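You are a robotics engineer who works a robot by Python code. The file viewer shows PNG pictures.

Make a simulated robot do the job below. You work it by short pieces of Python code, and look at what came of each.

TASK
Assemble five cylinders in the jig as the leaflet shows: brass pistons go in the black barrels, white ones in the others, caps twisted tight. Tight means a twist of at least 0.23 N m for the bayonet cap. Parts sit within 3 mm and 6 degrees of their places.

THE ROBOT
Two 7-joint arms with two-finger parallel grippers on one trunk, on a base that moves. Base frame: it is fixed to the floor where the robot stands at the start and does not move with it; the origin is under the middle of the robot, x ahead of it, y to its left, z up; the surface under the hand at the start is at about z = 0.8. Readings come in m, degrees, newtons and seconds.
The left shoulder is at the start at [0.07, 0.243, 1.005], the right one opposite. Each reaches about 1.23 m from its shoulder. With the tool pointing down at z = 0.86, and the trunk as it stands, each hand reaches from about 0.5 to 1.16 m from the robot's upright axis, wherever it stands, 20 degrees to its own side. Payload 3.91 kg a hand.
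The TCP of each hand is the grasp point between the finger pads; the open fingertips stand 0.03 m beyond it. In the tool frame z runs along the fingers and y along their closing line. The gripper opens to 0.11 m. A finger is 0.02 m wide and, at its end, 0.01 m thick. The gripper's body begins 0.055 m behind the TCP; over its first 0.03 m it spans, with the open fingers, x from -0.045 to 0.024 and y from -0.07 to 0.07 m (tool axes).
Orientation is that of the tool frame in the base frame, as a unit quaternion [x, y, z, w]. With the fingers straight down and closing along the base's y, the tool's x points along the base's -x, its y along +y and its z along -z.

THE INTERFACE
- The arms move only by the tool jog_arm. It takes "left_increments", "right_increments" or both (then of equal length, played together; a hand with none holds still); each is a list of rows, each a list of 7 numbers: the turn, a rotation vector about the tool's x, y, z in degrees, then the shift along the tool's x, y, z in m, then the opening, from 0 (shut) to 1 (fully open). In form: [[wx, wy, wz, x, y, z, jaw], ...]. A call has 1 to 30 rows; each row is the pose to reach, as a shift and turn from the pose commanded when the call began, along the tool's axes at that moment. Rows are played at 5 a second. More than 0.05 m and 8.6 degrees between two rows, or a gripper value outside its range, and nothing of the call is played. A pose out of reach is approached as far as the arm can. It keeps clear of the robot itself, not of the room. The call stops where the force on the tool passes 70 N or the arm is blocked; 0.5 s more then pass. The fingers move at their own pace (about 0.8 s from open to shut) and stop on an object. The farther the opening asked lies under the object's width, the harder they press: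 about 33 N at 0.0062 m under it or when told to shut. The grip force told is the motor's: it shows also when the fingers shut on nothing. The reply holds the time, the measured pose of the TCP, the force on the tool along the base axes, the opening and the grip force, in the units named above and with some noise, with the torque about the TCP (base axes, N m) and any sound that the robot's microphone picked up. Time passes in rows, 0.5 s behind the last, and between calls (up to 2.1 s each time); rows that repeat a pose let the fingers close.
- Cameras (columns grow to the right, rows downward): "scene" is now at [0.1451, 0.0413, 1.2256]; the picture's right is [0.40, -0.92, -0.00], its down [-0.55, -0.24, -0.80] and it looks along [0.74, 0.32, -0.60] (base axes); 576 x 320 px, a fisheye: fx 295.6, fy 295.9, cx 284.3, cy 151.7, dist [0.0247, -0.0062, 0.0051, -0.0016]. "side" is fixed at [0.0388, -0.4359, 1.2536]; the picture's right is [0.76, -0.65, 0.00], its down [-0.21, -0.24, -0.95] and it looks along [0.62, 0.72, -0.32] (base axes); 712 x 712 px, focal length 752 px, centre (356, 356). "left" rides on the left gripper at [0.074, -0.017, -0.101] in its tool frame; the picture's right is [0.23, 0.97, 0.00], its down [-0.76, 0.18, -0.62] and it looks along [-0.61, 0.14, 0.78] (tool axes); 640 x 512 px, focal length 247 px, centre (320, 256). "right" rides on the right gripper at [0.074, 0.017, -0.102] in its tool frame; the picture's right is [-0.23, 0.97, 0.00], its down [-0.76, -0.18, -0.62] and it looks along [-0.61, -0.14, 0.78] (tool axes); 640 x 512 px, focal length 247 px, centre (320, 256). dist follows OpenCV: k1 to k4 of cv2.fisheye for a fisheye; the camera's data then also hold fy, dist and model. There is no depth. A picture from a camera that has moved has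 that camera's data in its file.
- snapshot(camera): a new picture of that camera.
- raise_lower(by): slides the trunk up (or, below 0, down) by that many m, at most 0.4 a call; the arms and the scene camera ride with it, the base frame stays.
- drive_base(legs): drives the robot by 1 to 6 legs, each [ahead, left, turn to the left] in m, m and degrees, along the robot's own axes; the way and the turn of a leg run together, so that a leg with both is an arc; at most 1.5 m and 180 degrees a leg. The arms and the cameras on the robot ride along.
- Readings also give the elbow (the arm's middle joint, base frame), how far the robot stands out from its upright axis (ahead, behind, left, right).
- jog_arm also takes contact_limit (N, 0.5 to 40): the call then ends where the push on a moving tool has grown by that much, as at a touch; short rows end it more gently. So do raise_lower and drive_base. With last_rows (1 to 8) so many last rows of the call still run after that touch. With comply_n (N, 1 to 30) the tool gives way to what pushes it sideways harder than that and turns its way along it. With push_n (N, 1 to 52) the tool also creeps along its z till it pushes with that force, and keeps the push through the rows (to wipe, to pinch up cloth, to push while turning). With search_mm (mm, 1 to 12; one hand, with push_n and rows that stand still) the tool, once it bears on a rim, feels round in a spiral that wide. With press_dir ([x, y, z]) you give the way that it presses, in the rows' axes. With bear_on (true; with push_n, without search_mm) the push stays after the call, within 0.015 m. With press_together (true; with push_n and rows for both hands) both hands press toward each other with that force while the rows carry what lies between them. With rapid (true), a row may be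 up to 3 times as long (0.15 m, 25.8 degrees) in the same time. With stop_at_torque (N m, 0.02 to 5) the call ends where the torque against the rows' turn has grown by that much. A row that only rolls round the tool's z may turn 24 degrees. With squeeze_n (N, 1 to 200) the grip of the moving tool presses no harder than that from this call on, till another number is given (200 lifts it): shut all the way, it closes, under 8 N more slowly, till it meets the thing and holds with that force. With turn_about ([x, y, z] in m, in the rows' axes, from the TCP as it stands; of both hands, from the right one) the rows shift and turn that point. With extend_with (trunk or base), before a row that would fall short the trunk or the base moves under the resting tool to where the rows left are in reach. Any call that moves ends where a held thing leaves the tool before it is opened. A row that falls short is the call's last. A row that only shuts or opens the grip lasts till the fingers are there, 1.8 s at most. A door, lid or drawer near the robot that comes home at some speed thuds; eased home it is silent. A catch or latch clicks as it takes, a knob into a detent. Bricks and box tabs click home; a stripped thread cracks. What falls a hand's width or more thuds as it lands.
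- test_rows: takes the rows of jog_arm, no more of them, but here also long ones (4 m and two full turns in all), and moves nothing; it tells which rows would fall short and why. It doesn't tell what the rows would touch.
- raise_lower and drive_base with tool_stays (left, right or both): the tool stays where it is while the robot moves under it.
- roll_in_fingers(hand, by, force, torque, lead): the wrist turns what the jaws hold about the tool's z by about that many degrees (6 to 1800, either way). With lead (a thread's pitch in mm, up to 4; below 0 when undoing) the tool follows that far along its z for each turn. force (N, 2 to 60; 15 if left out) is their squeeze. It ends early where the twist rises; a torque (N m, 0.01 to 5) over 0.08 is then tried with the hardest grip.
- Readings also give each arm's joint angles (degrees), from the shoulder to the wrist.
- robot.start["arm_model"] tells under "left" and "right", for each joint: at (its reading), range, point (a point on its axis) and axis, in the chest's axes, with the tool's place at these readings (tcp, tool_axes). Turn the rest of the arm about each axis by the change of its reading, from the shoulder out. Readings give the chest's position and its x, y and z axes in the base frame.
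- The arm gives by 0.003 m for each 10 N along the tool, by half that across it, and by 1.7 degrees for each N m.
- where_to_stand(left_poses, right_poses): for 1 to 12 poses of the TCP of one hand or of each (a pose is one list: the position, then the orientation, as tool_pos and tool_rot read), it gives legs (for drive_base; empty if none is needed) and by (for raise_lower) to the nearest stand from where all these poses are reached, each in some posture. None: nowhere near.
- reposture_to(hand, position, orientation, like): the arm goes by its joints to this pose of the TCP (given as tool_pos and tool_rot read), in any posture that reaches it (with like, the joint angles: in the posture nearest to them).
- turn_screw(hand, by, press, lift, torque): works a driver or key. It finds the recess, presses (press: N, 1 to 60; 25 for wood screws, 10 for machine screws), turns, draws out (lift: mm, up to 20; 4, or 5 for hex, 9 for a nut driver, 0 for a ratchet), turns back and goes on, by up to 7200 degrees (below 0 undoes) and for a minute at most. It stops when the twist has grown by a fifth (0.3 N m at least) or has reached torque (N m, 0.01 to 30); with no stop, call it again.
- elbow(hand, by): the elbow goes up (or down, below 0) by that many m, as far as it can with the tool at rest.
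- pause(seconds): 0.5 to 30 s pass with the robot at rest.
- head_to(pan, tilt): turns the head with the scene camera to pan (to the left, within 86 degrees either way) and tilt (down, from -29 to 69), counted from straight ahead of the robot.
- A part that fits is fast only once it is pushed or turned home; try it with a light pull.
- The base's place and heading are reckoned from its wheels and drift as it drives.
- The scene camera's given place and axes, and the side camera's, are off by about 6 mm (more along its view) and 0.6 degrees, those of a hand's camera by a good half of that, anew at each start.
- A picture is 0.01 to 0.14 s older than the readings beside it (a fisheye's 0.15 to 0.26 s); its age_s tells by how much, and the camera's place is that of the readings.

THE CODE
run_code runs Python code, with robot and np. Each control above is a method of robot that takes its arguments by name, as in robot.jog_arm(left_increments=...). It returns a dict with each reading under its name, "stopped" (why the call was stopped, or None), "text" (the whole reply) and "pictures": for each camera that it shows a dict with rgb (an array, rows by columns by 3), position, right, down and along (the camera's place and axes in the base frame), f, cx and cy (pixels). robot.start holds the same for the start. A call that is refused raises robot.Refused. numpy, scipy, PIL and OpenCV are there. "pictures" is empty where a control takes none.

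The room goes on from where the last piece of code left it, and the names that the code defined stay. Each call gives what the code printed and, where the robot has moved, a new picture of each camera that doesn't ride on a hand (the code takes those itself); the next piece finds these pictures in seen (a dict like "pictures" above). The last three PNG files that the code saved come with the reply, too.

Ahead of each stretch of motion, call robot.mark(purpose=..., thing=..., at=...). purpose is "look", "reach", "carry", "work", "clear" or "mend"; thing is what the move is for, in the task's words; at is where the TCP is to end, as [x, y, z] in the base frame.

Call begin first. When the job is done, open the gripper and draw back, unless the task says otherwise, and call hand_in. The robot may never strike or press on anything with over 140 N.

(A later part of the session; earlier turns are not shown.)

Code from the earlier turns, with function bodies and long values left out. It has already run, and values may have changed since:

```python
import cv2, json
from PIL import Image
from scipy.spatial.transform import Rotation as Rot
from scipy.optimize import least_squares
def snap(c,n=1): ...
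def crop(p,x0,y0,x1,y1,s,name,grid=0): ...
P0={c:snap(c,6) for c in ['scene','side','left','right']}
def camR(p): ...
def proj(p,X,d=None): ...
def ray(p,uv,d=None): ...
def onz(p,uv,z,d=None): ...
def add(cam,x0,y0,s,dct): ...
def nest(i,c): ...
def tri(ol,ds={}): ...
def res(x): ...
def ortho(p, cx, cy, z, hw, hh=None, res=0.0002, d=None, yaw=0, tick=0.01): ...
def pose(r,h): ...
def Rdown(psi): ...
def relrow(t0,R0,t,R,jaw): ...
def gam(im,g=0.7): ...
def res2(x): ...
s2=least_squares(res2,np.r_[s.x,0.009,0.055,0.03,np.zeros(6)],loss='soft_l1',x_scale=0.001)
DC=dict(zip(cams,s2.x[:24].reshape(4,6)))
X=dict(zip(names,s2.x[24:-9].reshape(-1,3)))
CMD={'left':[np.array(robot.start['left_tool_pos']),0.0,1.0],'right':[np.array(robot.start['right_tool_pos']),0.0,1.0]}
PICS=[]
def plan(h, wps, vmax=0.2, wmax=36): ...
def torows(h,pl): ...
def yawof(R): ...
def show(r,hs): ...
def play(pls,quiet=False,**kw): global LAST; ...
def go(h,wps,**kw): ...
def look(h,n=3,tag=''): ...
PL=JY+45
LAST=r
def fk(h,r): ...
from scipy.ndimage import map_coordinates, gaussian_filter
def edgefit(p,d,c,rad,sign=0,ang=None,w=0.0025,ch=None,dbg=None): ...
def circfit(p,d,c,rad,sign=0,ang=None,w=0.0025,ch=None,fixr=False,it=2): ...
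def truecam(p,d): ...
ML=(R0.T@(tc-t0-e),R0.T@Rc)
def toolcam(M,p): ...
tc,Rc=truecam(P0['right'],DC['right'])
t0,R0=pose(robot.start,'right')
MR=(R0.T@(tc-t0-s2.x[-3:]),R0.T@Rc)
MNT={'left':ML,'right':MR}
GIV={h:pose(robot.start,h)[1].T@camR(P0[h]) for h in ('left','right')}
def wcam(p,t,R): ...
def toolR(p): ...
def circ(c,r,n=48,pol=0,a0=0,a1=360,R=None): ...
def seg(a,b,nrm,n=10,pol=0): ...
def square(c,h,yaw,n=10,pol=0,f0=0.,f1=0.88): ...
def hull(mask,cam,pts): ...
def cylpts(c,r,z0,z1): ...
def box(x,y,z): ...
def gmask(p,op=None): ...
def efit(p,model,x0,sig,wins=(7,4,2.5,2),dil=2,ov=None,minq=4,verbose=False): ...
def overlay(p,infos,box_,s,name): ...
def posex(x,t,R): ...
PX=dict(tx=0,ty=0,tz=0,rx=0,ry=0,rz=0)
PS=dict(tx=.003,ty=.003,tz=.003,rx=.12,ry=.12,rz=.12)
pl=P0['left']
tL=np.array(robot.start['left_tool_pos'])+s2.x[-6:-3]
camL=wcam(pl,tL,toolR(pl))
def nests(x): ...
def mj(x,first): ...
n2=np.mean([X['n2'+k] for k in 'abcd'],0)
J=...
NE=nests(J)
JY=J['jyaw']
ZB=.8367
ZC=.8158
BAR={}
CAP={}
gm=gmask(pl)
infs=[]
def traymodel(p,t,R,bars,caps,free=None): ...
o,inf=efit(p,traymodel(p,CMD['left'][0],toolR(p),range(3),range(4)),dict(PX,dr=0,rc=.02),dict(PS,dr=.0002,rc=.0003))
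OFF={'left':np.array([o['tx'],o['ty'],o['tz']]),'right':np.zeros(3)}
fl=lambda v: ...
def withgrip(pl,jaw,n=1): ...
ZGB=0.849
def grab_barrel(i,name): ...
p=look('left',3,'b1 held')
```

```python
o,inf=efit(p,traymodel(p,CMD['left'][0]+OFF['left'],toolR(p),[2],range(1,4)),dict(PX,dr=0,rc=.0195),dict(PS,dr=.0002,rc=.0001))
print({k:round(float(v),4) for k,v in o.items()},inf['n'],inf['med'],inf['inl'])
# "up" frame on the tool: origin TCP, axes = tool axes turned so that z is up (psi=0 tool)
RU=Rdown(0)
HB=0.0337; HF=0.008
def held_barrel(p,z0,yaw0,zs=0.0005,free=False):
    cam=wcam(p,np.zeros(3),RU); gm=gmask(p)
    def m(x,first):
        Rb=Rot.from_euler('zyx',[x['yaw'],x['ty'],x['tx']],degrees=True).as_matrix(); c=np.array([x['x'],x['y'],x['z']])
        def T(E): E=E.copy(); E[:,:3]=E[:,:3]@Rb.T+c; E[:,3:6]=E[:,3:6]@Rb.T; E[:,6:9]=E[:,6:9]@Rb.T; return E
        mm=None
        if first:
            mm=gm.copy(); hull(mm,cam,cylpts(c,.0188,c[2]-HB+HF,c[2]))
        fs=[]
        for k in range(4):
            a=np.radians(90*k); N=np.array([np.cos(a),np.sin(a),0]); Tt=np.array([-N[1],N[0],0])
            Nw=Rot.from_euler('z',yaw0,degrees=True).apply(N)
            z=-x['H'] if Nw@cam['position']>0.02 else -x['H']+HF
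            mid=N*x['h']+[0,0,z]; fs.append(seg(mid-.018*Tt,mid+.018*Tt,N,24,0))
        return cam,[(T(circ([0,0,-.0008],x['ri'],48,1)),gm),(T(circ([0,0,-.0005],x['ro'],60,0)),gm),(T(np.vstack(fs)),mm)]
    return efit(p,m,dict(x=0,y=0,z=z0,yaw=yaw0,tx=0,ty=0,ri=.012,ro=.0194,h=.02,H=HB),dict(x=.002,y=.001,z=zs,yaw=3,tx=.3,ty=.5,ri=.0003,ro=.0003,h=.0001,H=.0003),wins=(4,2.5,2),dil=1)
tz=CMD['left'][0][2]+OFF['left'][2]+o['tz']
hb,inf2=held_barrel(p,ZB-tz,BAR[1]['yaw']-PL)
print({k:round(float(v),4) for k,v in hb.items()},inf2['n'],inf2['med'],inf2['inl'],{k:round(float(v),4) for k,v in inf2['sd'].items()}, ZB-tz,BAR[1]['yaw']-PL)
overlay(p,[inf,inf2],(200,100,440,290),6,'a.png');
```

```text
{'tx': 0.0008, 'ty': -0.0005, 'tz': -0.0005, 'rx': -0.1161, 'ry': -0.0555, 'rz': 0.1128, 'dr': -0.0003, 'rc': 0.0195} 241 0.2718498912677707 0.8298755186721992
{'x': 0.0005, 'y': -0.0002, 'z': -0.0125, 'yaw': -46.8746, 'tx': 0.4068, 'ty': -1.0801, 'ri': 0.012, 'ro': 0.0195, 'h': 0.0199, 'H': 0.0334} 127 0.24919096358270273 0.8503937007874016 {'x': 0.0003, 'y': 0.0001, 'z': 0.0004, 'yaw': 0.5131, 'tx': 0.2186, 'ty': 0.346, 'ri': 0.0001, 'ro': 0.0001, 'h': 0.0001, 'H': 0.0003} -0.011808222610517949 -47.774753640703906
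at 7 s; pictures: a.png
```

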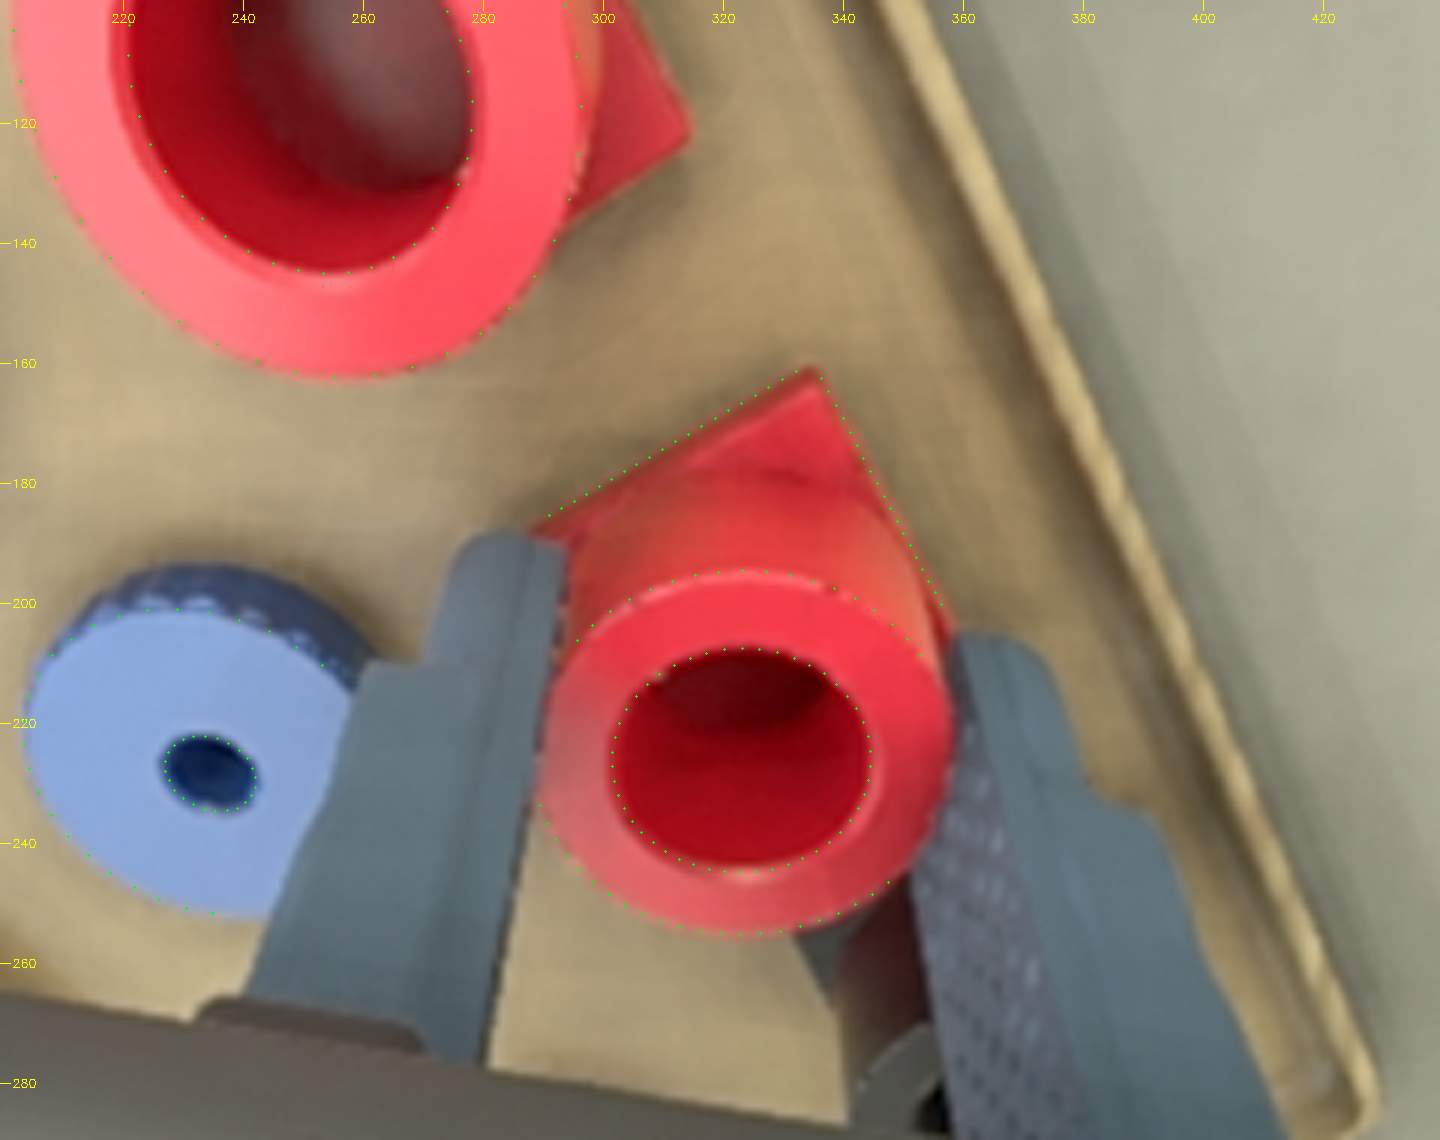

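```python
OFF['left']=OFF['left']+np.array([o['tx'],o['ty'],o['tz']])
def Rz(a): return Rot.from_euler('z',a,degrees=True).as_matrix()
def foot(hb): return np.array([hb['x'],hb['y'],hb['z']])+Rot.from_euler('zyx',[hb['yaw'],hb['ty'],hb['tx']],degrees=True).apply([0,0,-hb['H']])
def carry_barrel(k,hb,name,zup=0.905):
    psi=JY-hb['yaw']; f=foot(hb); tg=np.r_[NE[k][:2],0.8195+0.008]-Rz(psi)@f-OFF['left']
    robot.mark(purpose='carry',thing=name,at=fl(tg-[0,0,0.0155]))
    return go('left',[dict(z=zup,T=0.9),dict(p=[tg[0],tg[1],zup],psi=psi,ov=0.3),dict(p=tg,ov=0.45,T=0.8)])
r=carry_barrel(0,hb,'red barrel')
p=look('left',3,'b1 over n0')
PLACED=[]
def jigmodel(p,t,R,extra=None):
    gm=gmask(p)
    def m(x,first):
        tt,RR=posex(x,t,R); cam=wcam(p,tt,RR); mm=None
        if first:
            mm=gm.copy()
            if extra is not None: extra(mm)
            for k in PLACED: hull(mm,cam,cylpts(NE[k],.0205,.82,.847))
        gs=[(square(c,.026+x['db'],JY,14,-1),mm) for c in NE]+[(square(c,.021-x['db'],JY,14,1),mm) for i,c in enumerate(NE) if i not in PLACED]
        return cam,gs
    return m
def barrelmask(p,hb):
    cam=wcam(p,np.zeros(3),RU); c=np.array([hb['x'],hb['y'],hb['z']])
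    def ex(m):
        hull(m,cam,cylpts(c,.0195,c[2]-HB,c[2])); hull(m,cam,box((-.02,.02),(-.02,.02),(-HB,-HB+HF))@Rz(hb['yaw']).T+c)
    return ex
def pr(d,n=4): return {k:round(float(v),n) for k,v in d.items()}
def check_barrel(p,hb0,k):
    hb,i2=held_barrel(p,hb0['z'],hb0['yaw'],0.0003)
    h='left'; t=CMD[h][0]+OFF[h]
    o,i1=efit(p,jigmodel(p,t,toolR(p),barrelmask(p,hb)),dict(PX,db=0),dict(PS,db=.0001),wins=(7,4,2.5,2))
    tt,RR=posex(o,t,toolR(p)); Ru=RR@RU.T
    f=tt+Ru@foot(hb); top=tt+Ru@np.array([hb['x'],hb['y'],hb['z']]); yw=yawof(RR)+hb['yaw']
    print('hand',pr(o),i1['n'],round(i1['med'],2),round(i1['inl'],2)); print('held',pr(hb),i2['n'],round(i2['med'],2),round(i2['inl'],2))
    print('foot-nest mm',(f-NE[k])*1000,'top-nest',(top-NE[k])*1000,'yaw err',yw-JY)
    overlay(p,[i1,i2],(140,0,500,290),4,'a.png')
    return hb,tt,f,top,yw
hb2,tt,f,top,yw=check_barrel(p,hb,0)
```

```text
left t=9.9 pos [0.5357 0.4485 0.8734] err mm [ 0.1 -2.7  2.4] yaw 54.4 tilt [0. 0.] F [-0.2, 0.9, -1.3] T [-0.02, 0.03, 0.0] open 0.0368 grip 19.3 stop: None
    ["left joints allow a turn about the tool's z of: [270.0, -70.0]"]
hand {'tx': -0.0006, 'ty': -0.0004, 'tz': 0.0015, 'rx': -0.0104, 'ry': 0.0271, 'rz': -0.047, 'db': 0.0001} 147 0.27 0.76
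held {'x': 0.0004, 'y': -0.0001, 'z': -0.0126, 'yaw': -46.9275, 'tx': 0.365, 'ty': -0.4685, 'ri': 0.012, 'ro': 0.0196, 'h': 0.02, 'H': 0.0335} 128 0.16 0.88
foot-nest mm [-0.9106 -0.6799  9.2693] top-nest [-0.8374 -1.0518 42.7578] yaw err -0.07279892577504121
at 10 s; pictures: scene, side, a.png
```

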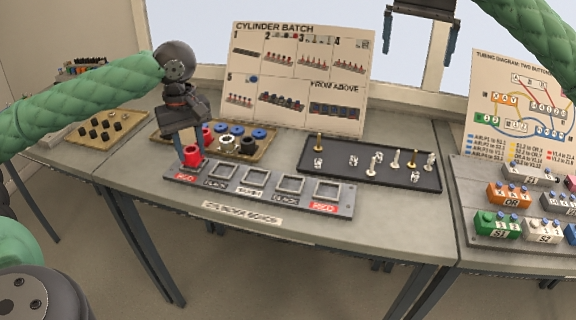

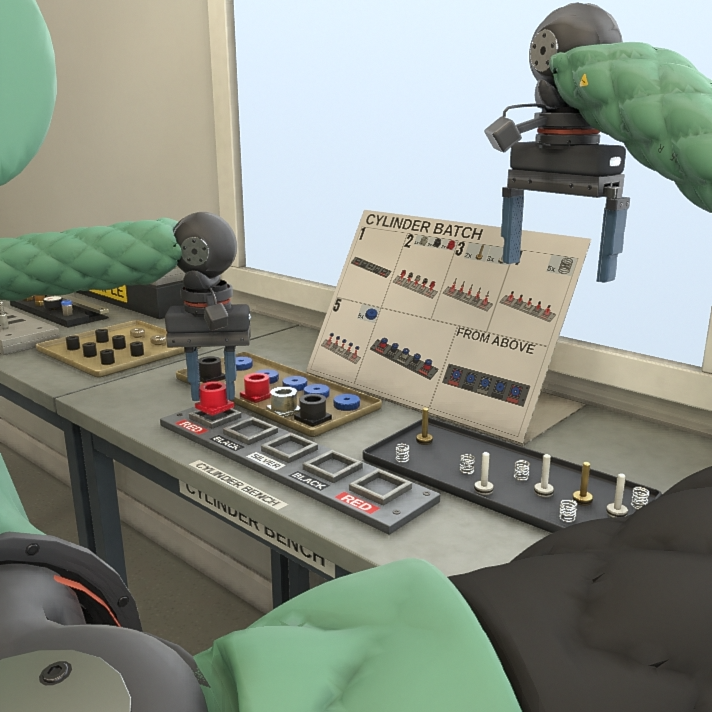

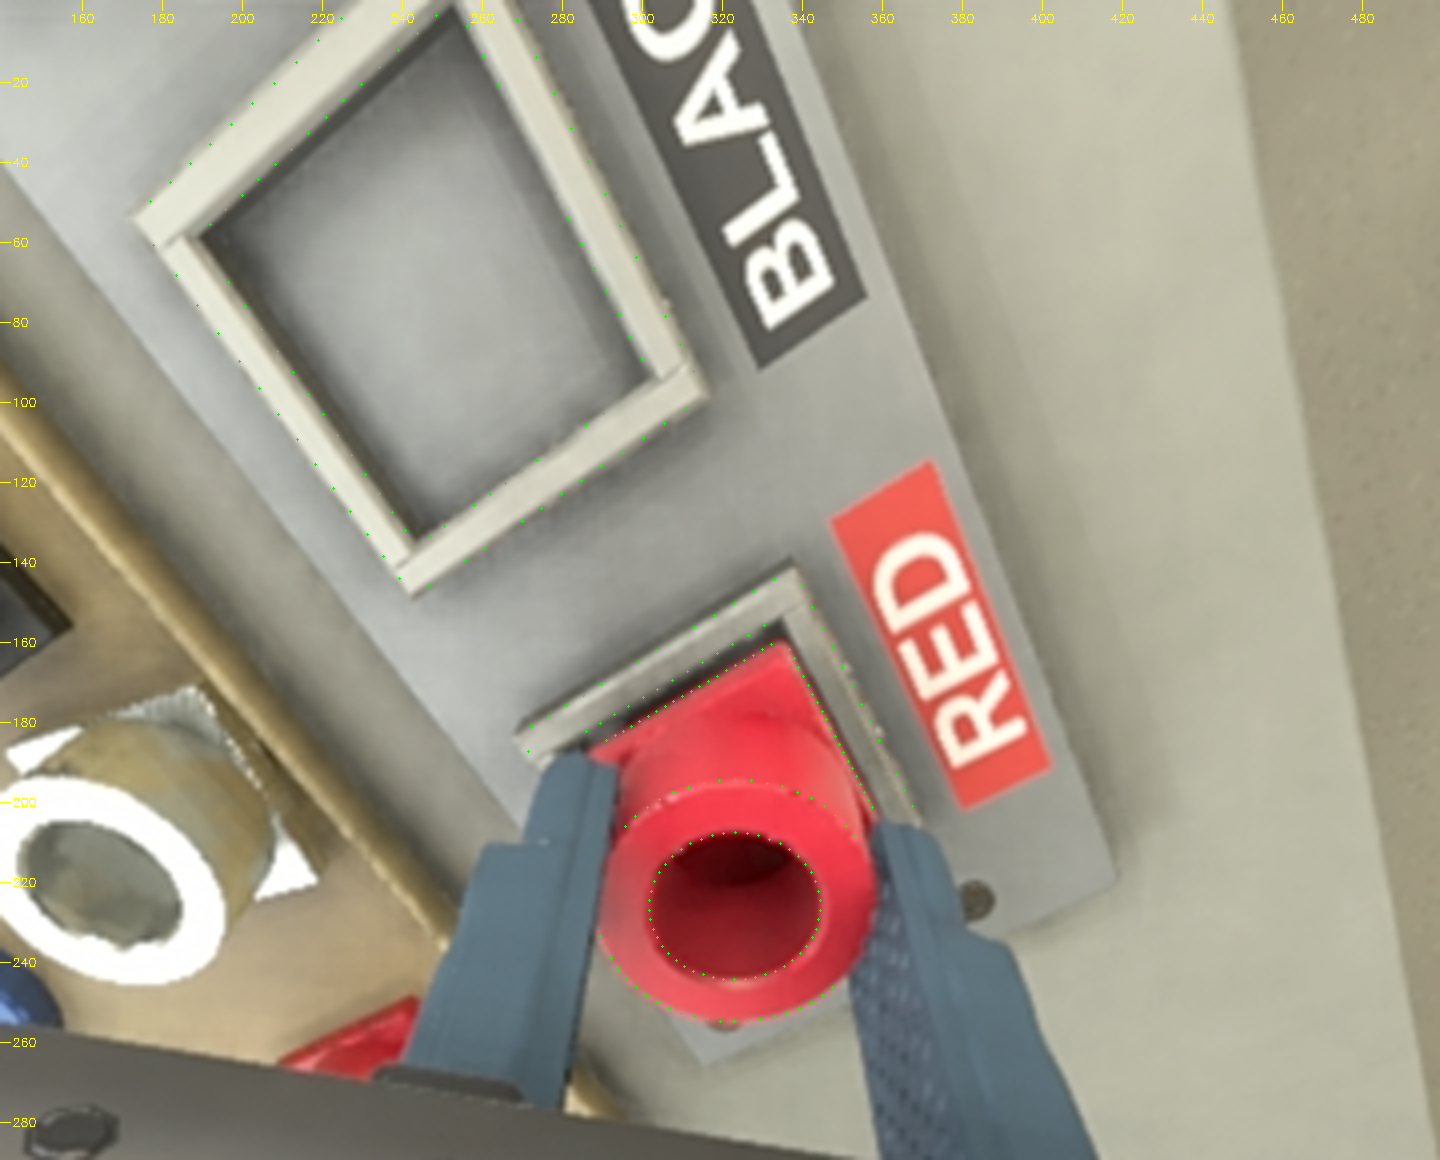

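```python
def set_barrel(k,tt,f,top,yw,name,zfloor=0.812):
    OFF['left']=tt-CMD['left'][0]
    e=(0.75*f+0.25*top)[:2]-NE[k][:2]; c=CMD['left'][0]
    tg=np.r_[c[:2]-e,c[2]-(f[2]-zfloor)-0.0012]
    robot.mark(purpose='carry',thing=name,at=fl(tg))
    return go('left',[dict(p=[tg[0],tg[1],c[2]-0.003],psi=CMD['left'][1]-(yw-JY),T=0.4),dict(p=tg,T=1.1,ov=0.6)],contact_limit=7)
r=set_barrel(0,tt,f,top,yw,'red barrel')
p=look('left',3,'b1 in n0')
hb3,tt,f,top,yw=check_barrel(p,hb2,0)
```

```text
left t=11.5 pos [0.5362 0.4501 0.8571] err mm [-0.3 -1.9  4.1] yaw 54.4 tilt [ 0.05 -0.1 ] F [-0.1, -0.8, 3.3] T [-0.11, 0.07, 0.0] open 0.0368 grip 19.5 stop: None
    ["left joints allow a turn about the tool's z of: [270.0, -70.0]"]
hand {'tx': 0.0003, 'ty': -0.0001, 'tz': 0.0015, 'rx': -0.0143, 'ry': 0.0208, 'rz': -0.0504, 'db': 0.0001} 124 0.24 0.78
held {'x': 0.0004, 'y': -0.0002, 'z': -0.0126, 'yaw': -53.1809, 'tx': -0.048, 'ty': -0.1855, 'ri': 0.012, 'ro': 0.0196, 'h': 0.02, 'H': 0.0337} 129 0.23 0.69
foot-nest mm [ 0.3883 -0.3765 -7.3782] top-nest [ 0.4006 -0.427  26.3398] yaw err -6.331461473899504
at 12 s; pictures: scene, side, a.png
```

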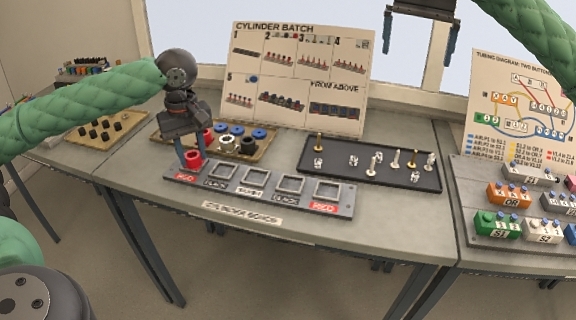

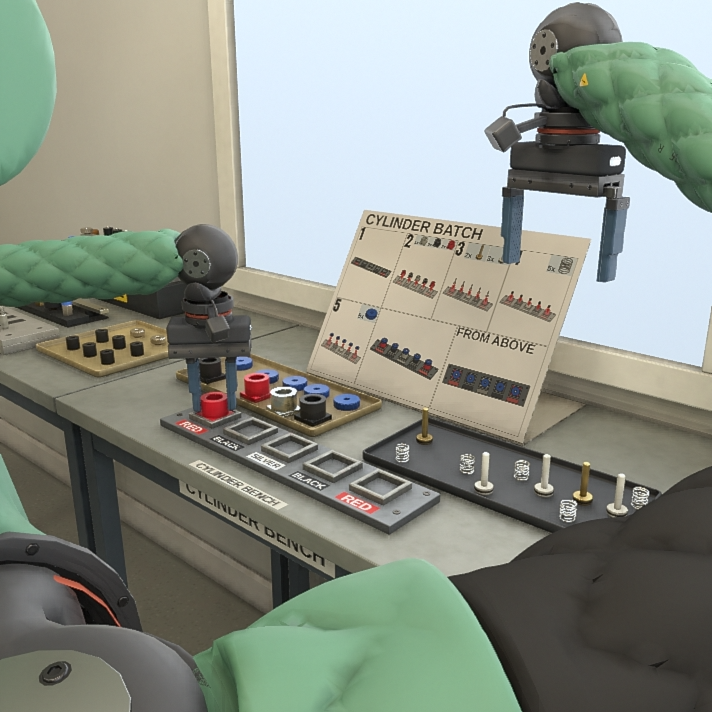

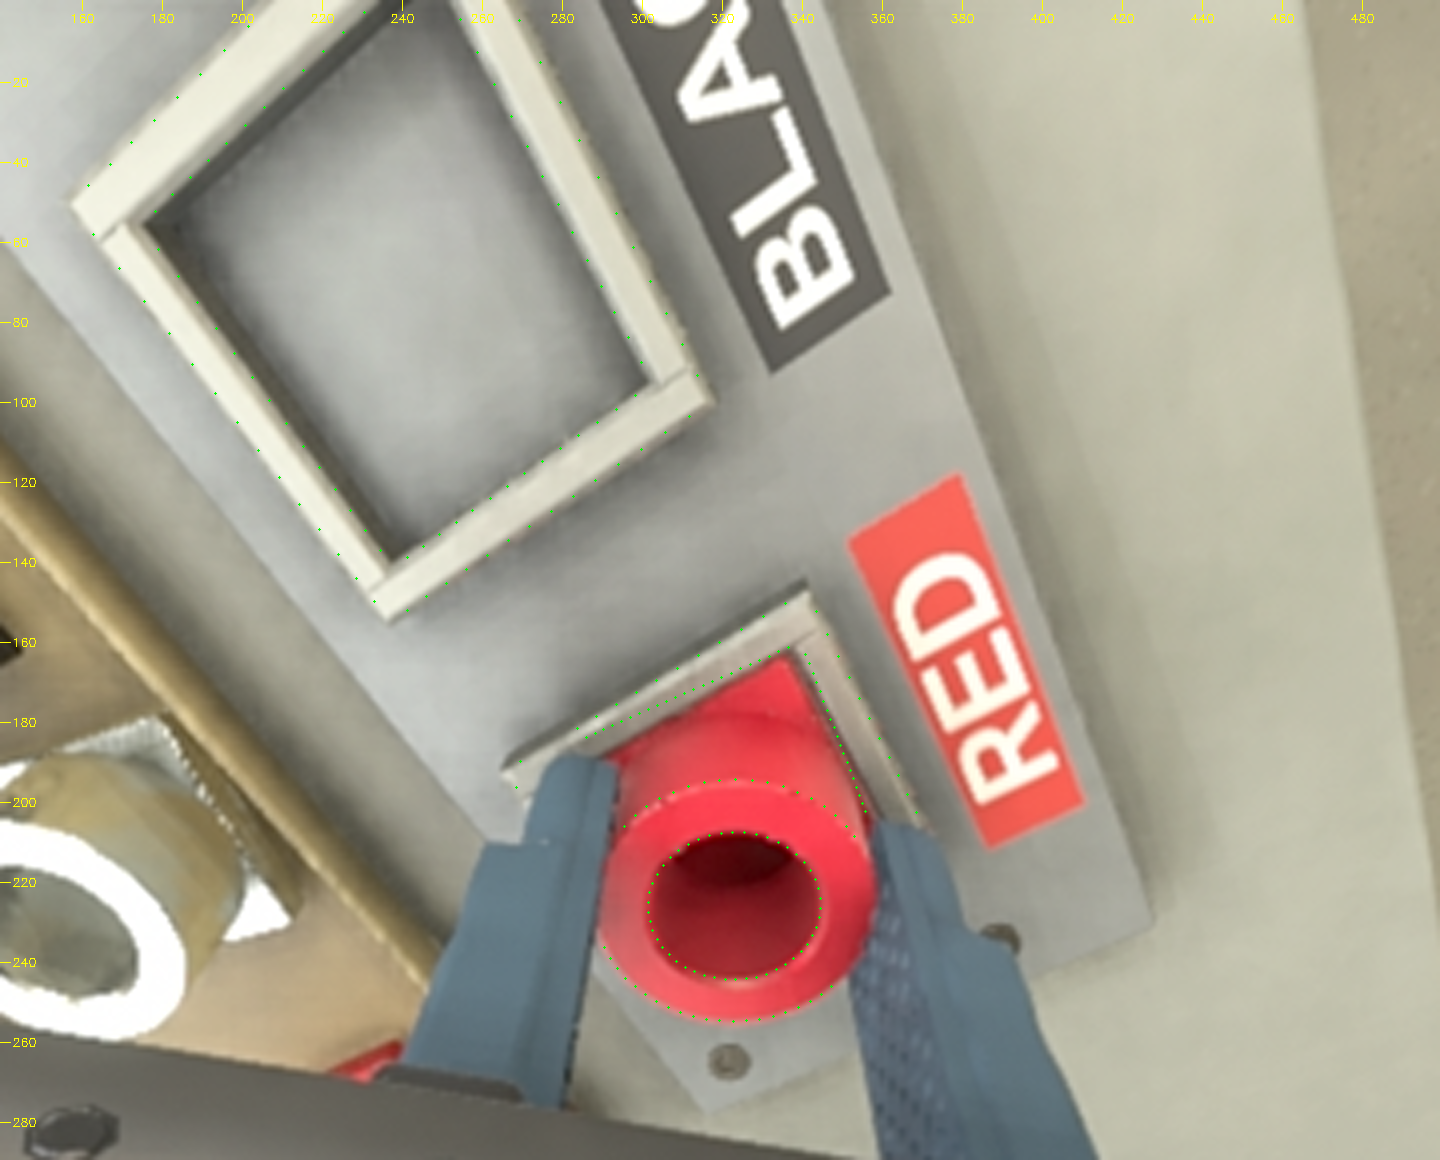

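```python
PLACED.append(0)
def release(h,jaw,up,name,T=0.6):
    c=CMD[h][0]; robot.mark(purpose='clear',thing=name,at=fl(c+[0,0,up]))
    e=np.r_[c,CMD[h][1],jaw]; j0=CMD[h][2]; CMD[h][2]=jaw
    pl=plan(h,[dict(z=c[2]+up,T=T)])
    return play({h:np.vstack([e,pl])},quiet=True)
def fetch_barrel(i,psi,name,ztr=0.893):
    tg=np.array([BAR[i]['x'],BAR[i]['y'],ZGB])-OFF['left']
    robot.mark(purpose='reach',thing=name,at=fl(tg))
    pl=plan('left',[dict(z=ztr,T=0.5),dict(p=[tg[0],tg[1],ztr],psi=psi,ov=0.9),dict(p=tg,ov=0.3,T=1.0)])
    r=play({'left':withgrip(pl,0.0)},squeeze_n=22)
    p=look('left',3,f'b{i} held')
    hb,i2=held_barrel(p,-0.0126,BAR[i]['yaw']-psi,0.0012)
    print('held',pr(hb),i2['n'],round(i2['med'],2),round(i2['inl'],2),'expected yaw',BAR[i]['yaw']-psi)
    overlay(p,[i2],(240,130,410,280),5,'b.png')
    return hb
OFF['left']=np.array([-0.0008,-0.0018,0.0032])
release('left',0.52,0.026,'red barrel')
hb=fetch_barrel(0,BAR[0]['yaw']+48,'black barrel')
assert 0.034<LAST['left_opening']<0.04
if abs(hb['yaw']+48)>3: hb['yaw']=-48
r=carry_barrel(1,hb,'black barrel')
p=look('left',3,'b0 over n1')
hb2,tt,f,top,yw=check_barrel(p,hb,1)
```

```text
left t=17.4 pos [0.6228 0.614  0.8483] err mm [-0.8 -2.4  2.5] yaw 47.0 tilt [-0.22 -0.35] F [-0.3, 0.4, -0.1] T [0.02, -0.01, -0.02] open 0.037 grip 19.5 stop: None
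    ["left joints allow a turn about the tool's z of: [240.0, -100.0]"]
held {'x': 0.0019, 'y': 0.0001, 'z': -0.0133, 'yaw': -47.4407, 'tx': 0.2038, 'ty': -0.6275, 'ri': 0.0121, 'ro': 0.0197, 'h': 0.0199, 'H': 0.0335} 128 0.13 0.85 expected yaw -48.0
left t=21.1 pos [0.5444 0.3708 0.8741] err mm [-1.  -2.1  2.9] yaw 54.7 tilt [ 0.15 -0.05] F [0.1, -0.9, -0.9] T [-0.02, 0.02, -0.01] open 0.037 grip 19.6 stop: None
    ["left joints allow a turn about the tool's z of: [280.0, -60.0]"]
hand {'tx': -0.0004, 'ty': -0.0003, 'tz': 0.0004, 'rx': -0.0446, 'ry': 0.0382, 'rz': -0.0554, 'db': 0.0001} 151 0.24 0.77
held {'x': 0.0018, 'y': 0.0, 'z': -0.013, 'yaw': -50.5039, 'tx': 0.187, 'ty': 0.557, 'ri': 0.0122, 'ro': 0.0198, 'h': 0.0201, 'H': 0.0338} 119 0.36 0.64
foot-nest mm [-0.8836 -1.0444  8.3745] top-nest [-0.5209 -0.8691 42.2022] yaw err -3.3574241780843668
at 21 s; pictures: scene, side, b.png, a.png
```

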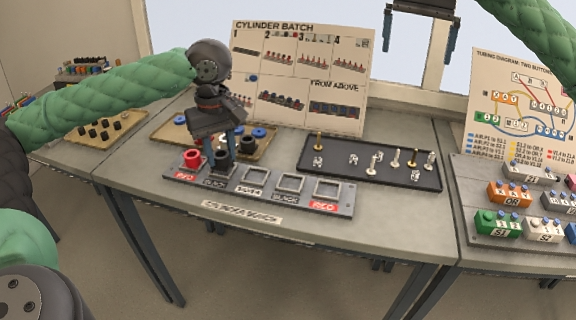

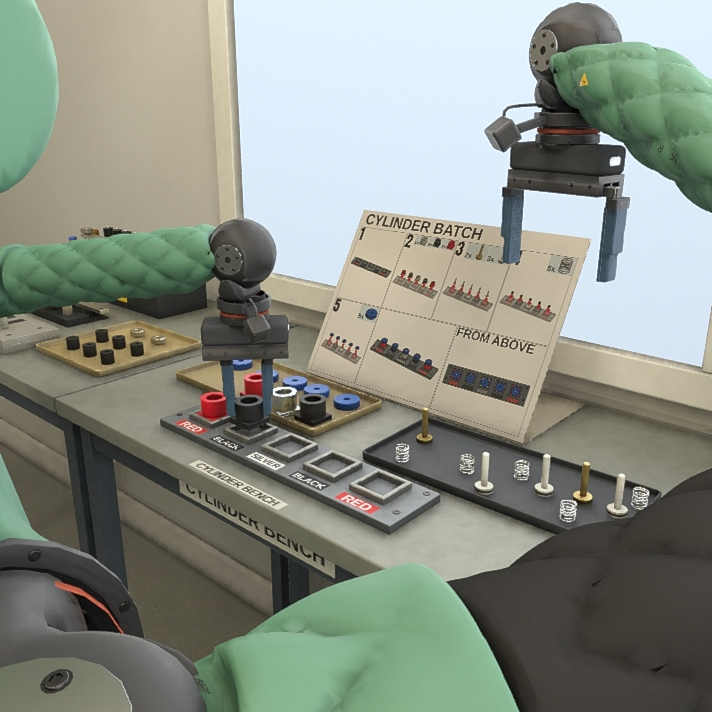

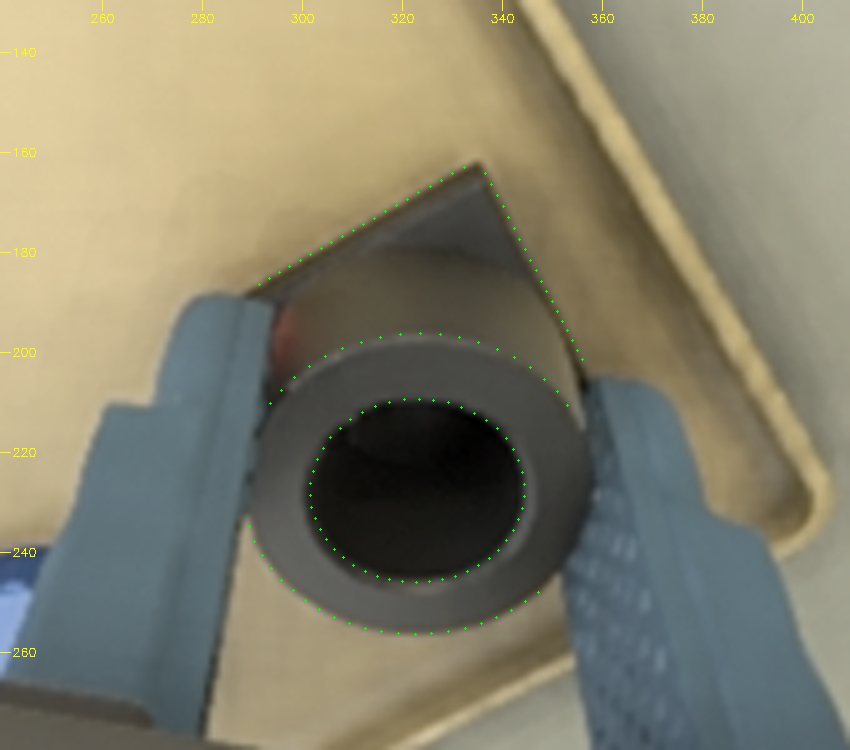

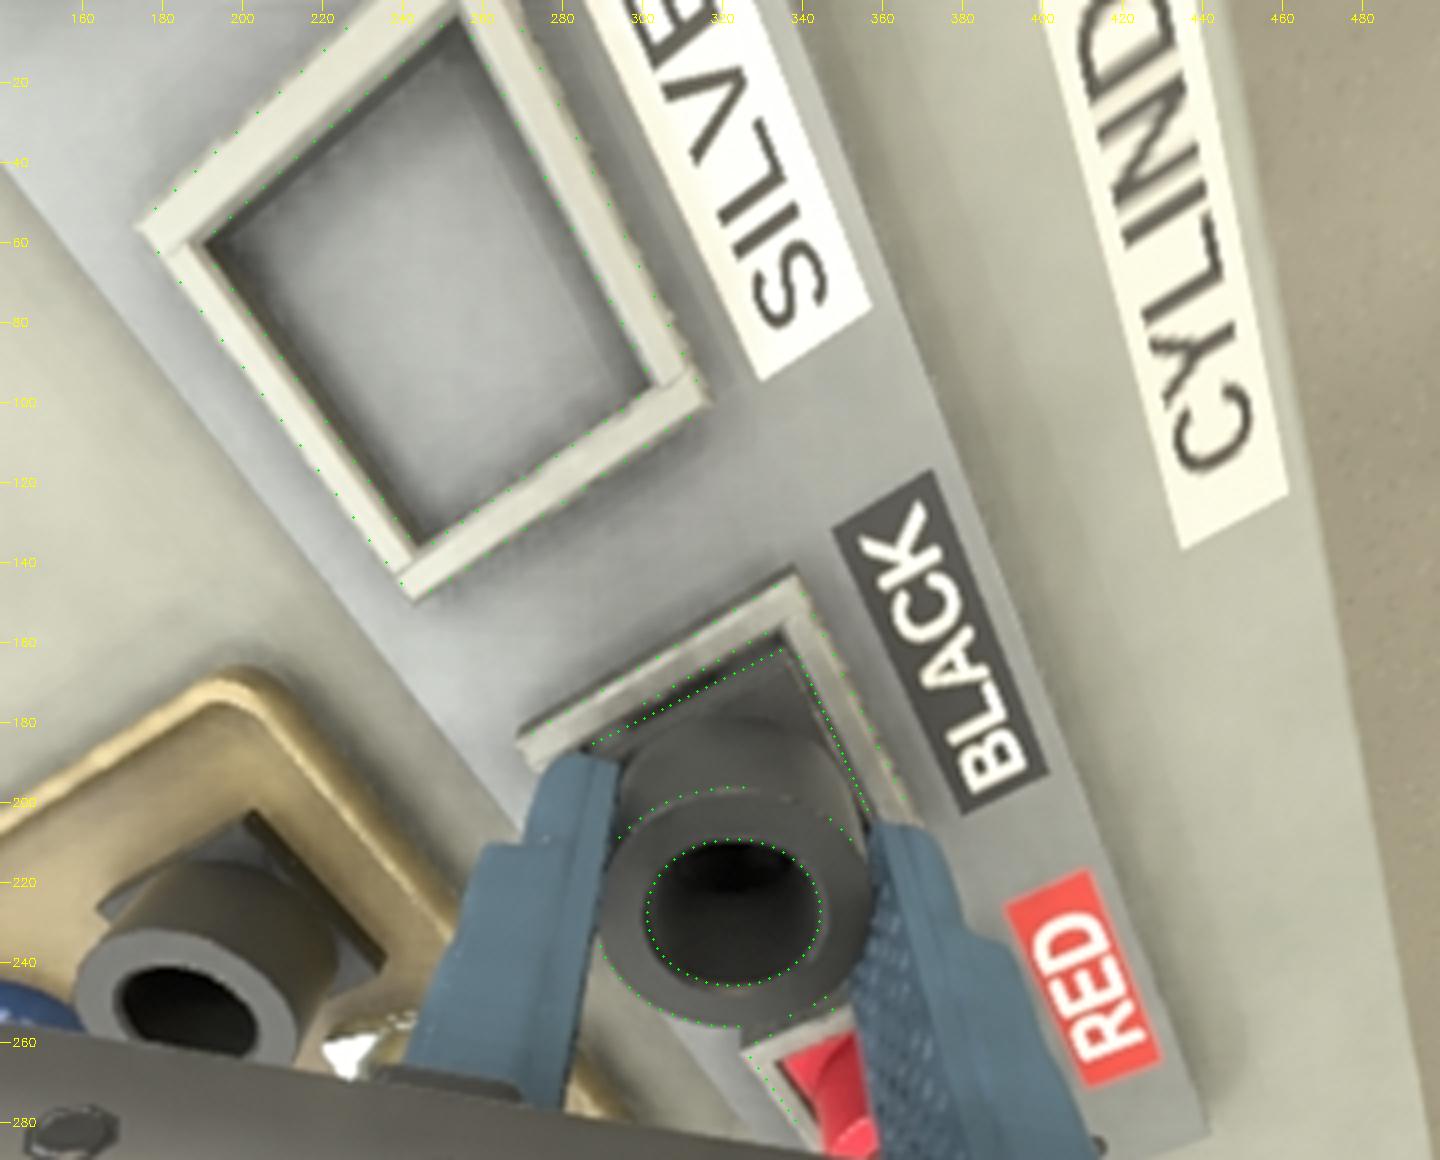

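```python
def check_barrel(p,hb0,k):
    hb,i2=held_barrel(p,hb0['z'],hb0['yaw'],0.0003)
    print('held now',pr(hb)); 
    moved=np.hypot(hb['x']-hb0['x'],hb['y']-hb0['y'])
    hb=dict(hb0); hb['ty']*=0.3; hb['tx']*=0.5
    h='left'; t=CMD[h][0]+OFF[h]
    o,i1=efit(p,jigmodel(p,t,toolR(p),barrelmask(p,hb)),dict(PX,db=0),dict(PS,db=.0001),wins=(7,4,2.5,2))
    tt,RR=posex(o,t,toolR(p)); Ru=RR@RU.T
    f=tt+Ru@foot(hb); top=tt+Ru@np.array([hb['x'],hb['y'],hb['z']]); yw=yawof(RR)+hb['yaw']
    print('hand',pr(o),i1['n'],round(i1['med'],2),round(i1['inl'],2),'moved',moved)
    print('foot-nest mm',(f-NE[k])*1000,'top-nest',(top-NE[k])*1000,'yaw err',yw-JY)
    overlay(p,[i1,i2],(140,0,500,290),3,'a.png')
    return hb,tt,f,top,yw
hb2,tt,f,top,yw=check_barrel(p,hb,1)
z0=LAST['left_tool_pos'][2]; need=f[2]-0.812
r=set_barrel(1,tt,f,top,yw,'black barrel')
print('sank',z0-LAST['left_tool_pos'][2],'of',need)
p=look('left',2,'b0 in n1'); crop(gam(p['rgb']),200,100,440,290,4,'a.png');
```

```text
held now {'x': 0.0018, 'y': 0.0, 'z': -0.013, 'yaw': -50.5039, 'tx': 0.187, 'ty': 0.557, 'ri': 0.0122, 'ro': 0.0198, 'h': 0.0201, 'H': 0.0338}
hand {'tx': -0.0004, 'ty': -0.0003, 'tz': 0.0004, 'rx': -0.0409, 'ry': 0.036, 'rz': -0.0491, 'db': 0.0001} 155 0.23 0.77 moved 0.00019186091510831315
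foot-nest mm [-0.6082 -0.5199  8.4261] top-nest [-0.5436 -0.6745 41.9648] yaw err -0.287898948316732
left t=22.7 pos [0.545  0.3719 0.8575] err mm [-1.  -1.6  3.5] yaw 55.1 tilt [0.05 0.15] F [-0.8, 3.0, 0.0] T [0.12, 0.02, -0.03] open 0.037 grip 19.8 stop: None
    ["left joints allow a turn about the tool's z of: [280.0, -60.0]"]
sank 0.016599999999999948 of 0.015926101469126208
at 23 s; pictures: scene, side, a.png
```

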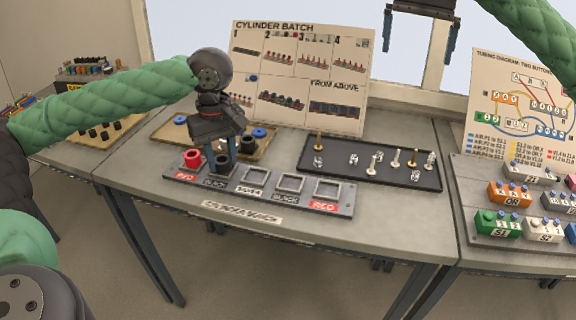

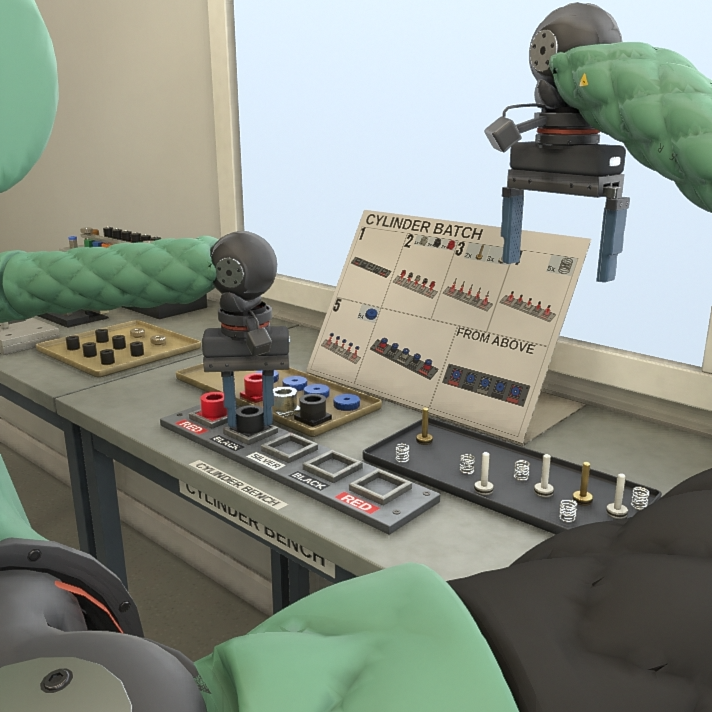

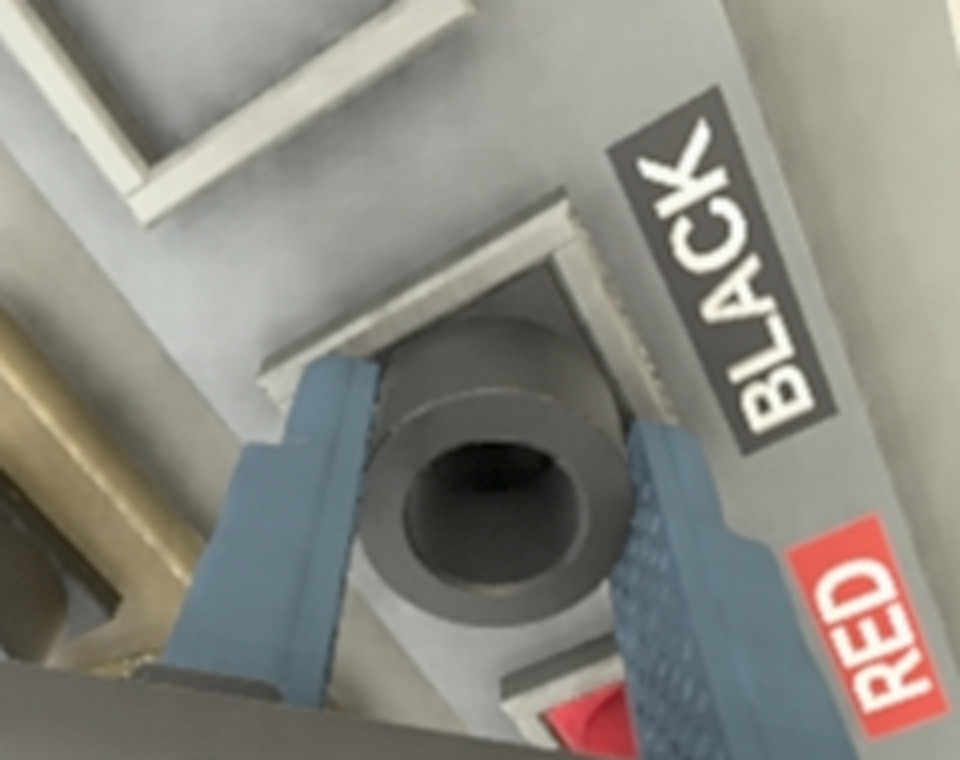

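```python
PLACED.append(1)
OFF['left']=np.array([-0.0015,-0.0022,0.0033])
release('left',0.50,0.026,'black barrel')
hb=fetch_barrel(3,63,'silver barrel')
assert 0.034<LAST['left_opening']<0.04
```

```text
left t=27.6 pos [0.635  0.4197 0.849 ] err mm [-1.1 -1.6  3.3] yaw 62.9 tilt [-0.12  0.2 ] F [1.4, -0.6, 2.7] T [0.01, -0.08, 0.02] open 0.0382 grip 18.6 stop: None
    ["left joints allow a turn about the tool's z of: [280.0, -60.0]"]
held {'x': 0.0016, 'y': 0.0001, 'z': -0.014, 'yaw': -73.0564, 'tx': -0.0553, 'ty': -0.5155, 'ri': 0.0124, 'ro': 0.0194, 'h': 0.0199, 'H': 0.0335} 127 0.33 0.68 expected yaw -69.38841918387953
at 28 s; pictures: scene, side, b.png
```

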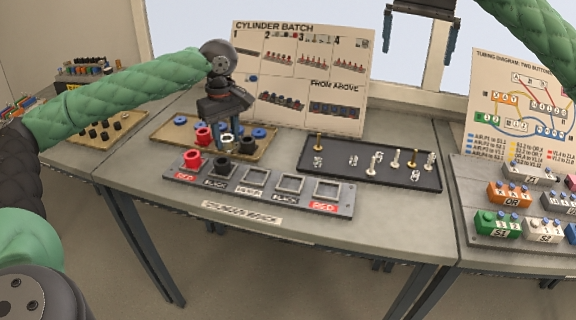

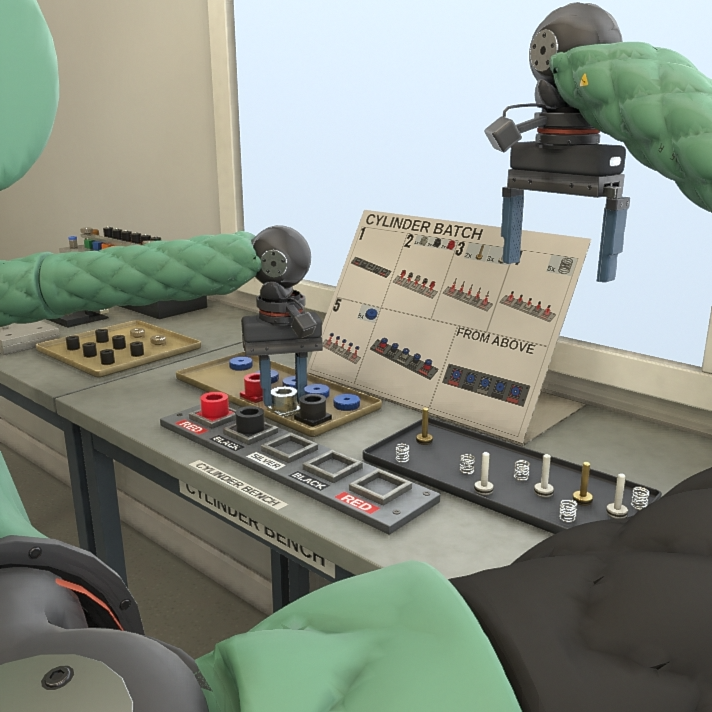

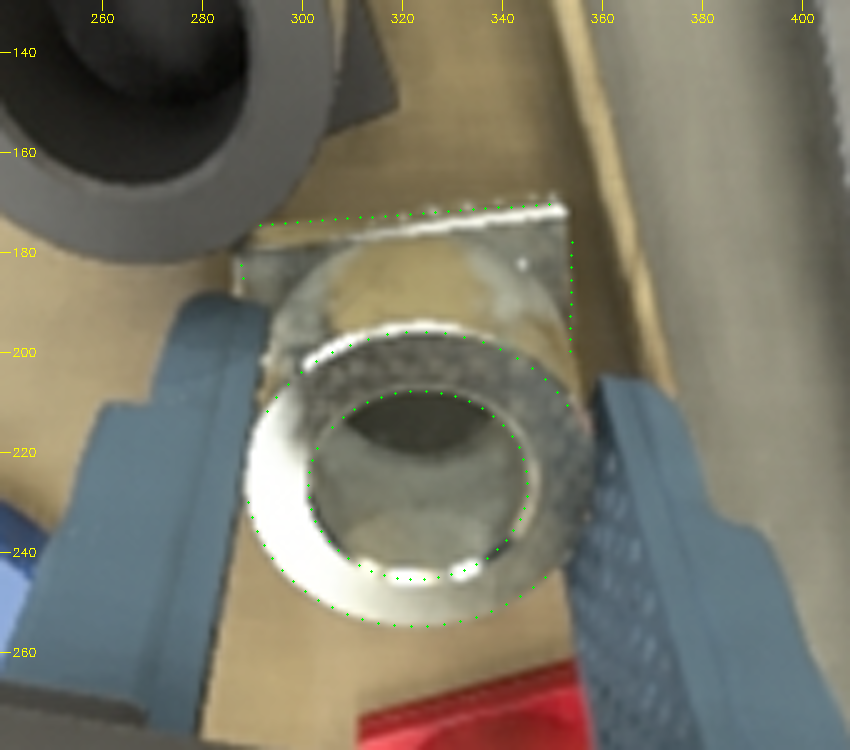

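```python
p=PICS[-1]; cam=wcam(p,np.zeros(3),RU); g=gaussian_filter(p['rgb'].astype(float).mean(2),0.5)
pts=[]
for x in range(314,351):
    yc=130+(248+(211-248)*((x+.5-240)*5-238)/330)/5; ys=np.arange(int(yc)-2,int(yc)+4); w=np.clip(g[ys,x]-170,0,None)
    if w.sum()>5: pts.append((x+.5,(w*(ys+.5)).sum()/w.sum()))
Q=onz(cam,pts,-0.0135-HB+HF); v=np.linalg.svd(Q[:,:2]-Q[:,:2].mean(0))[2][0]; print(len(pts),np.degrees(np.arctan2(v[1],v[0]))%90-90)
Q=onz(cam,[(240+236/5,130+252/5),(240+569/5,130+209/5)],-0.0135-HB+HF); d=Q[1]-Q[0]; print(Q,np.linalg.norm(d),np.degrees(np.arctan2(d[1],d[0]))%90-90, Q.mean(0)[:2]+0.02*np.array([-d[1],d[0]])/np.linalg.norm(d)*-1)
Image.fromarray(ortho(cam,0,0,-0.0135-HB+HF,0.035,res=0.0001,yaw=-69.4)).save('a.png')
```

```text
29 -69.52787415250019
[[-0.0113 -0.025  -0.0392]
 [-0.0251  0.0122 -0.0392]] 0.03975962711189566 -69.65599331562804 [0.0006 0.0006]
at 28 s; pictures: a.png
```

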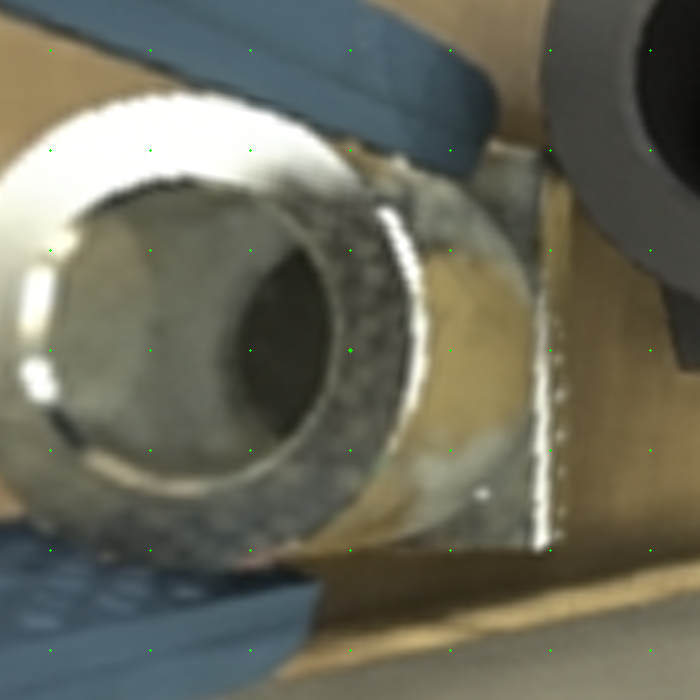

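```python
hb.update(x=0.0011,y=0.0002,z=-0.0135,yaw=-69.5,tx=0,ty=0,H=HB)
r=carry_barrel(2,hb,'silver barrel')
p=look('left',3,'b3 over n2')
hb2,tt,f,top,yw=check_barrel(p,hb,2)
```

```text
left t=30.3 pos [0.5559 0.2941 0.8743] err mm [-1.2 -2.8  2.9] yaw 76.6 tilt [-0.32  0.04] F [-0.1, 0.0, -2.5] T [0.01, -0.01, -0.01] open 0.0382 grip 19.0 stop: None
    ["left joints allow a turn about the tool's z of: [310.0, -30.0]"]
held now {'x': 0.0012, 'y': -0.0004, 'z': -0.0134, 'yaw': -69.0766, 'tx': -0.2768, 'ty': 0.3387, 'ri': 0.0124, 'ro': 0.0194, 'h': 0.02, 'H': 0.0339}
hand {'tx': -0.0, 'ty': 0.0004, 'tz': -0.0005, 'rx': -0.0386, 'ry': -0.0006, 'rz': 0.0711, 'db': 0.0} 127 0.18 0.83 moved 0.000569708897816672
foot-nest mm [-0.518   0.4286  7.5163] top-nest [-0.1815  0.4204 41.2146] yaw err -0.13171392986207486
at 30 s; pictures: scene, side, a.png
```

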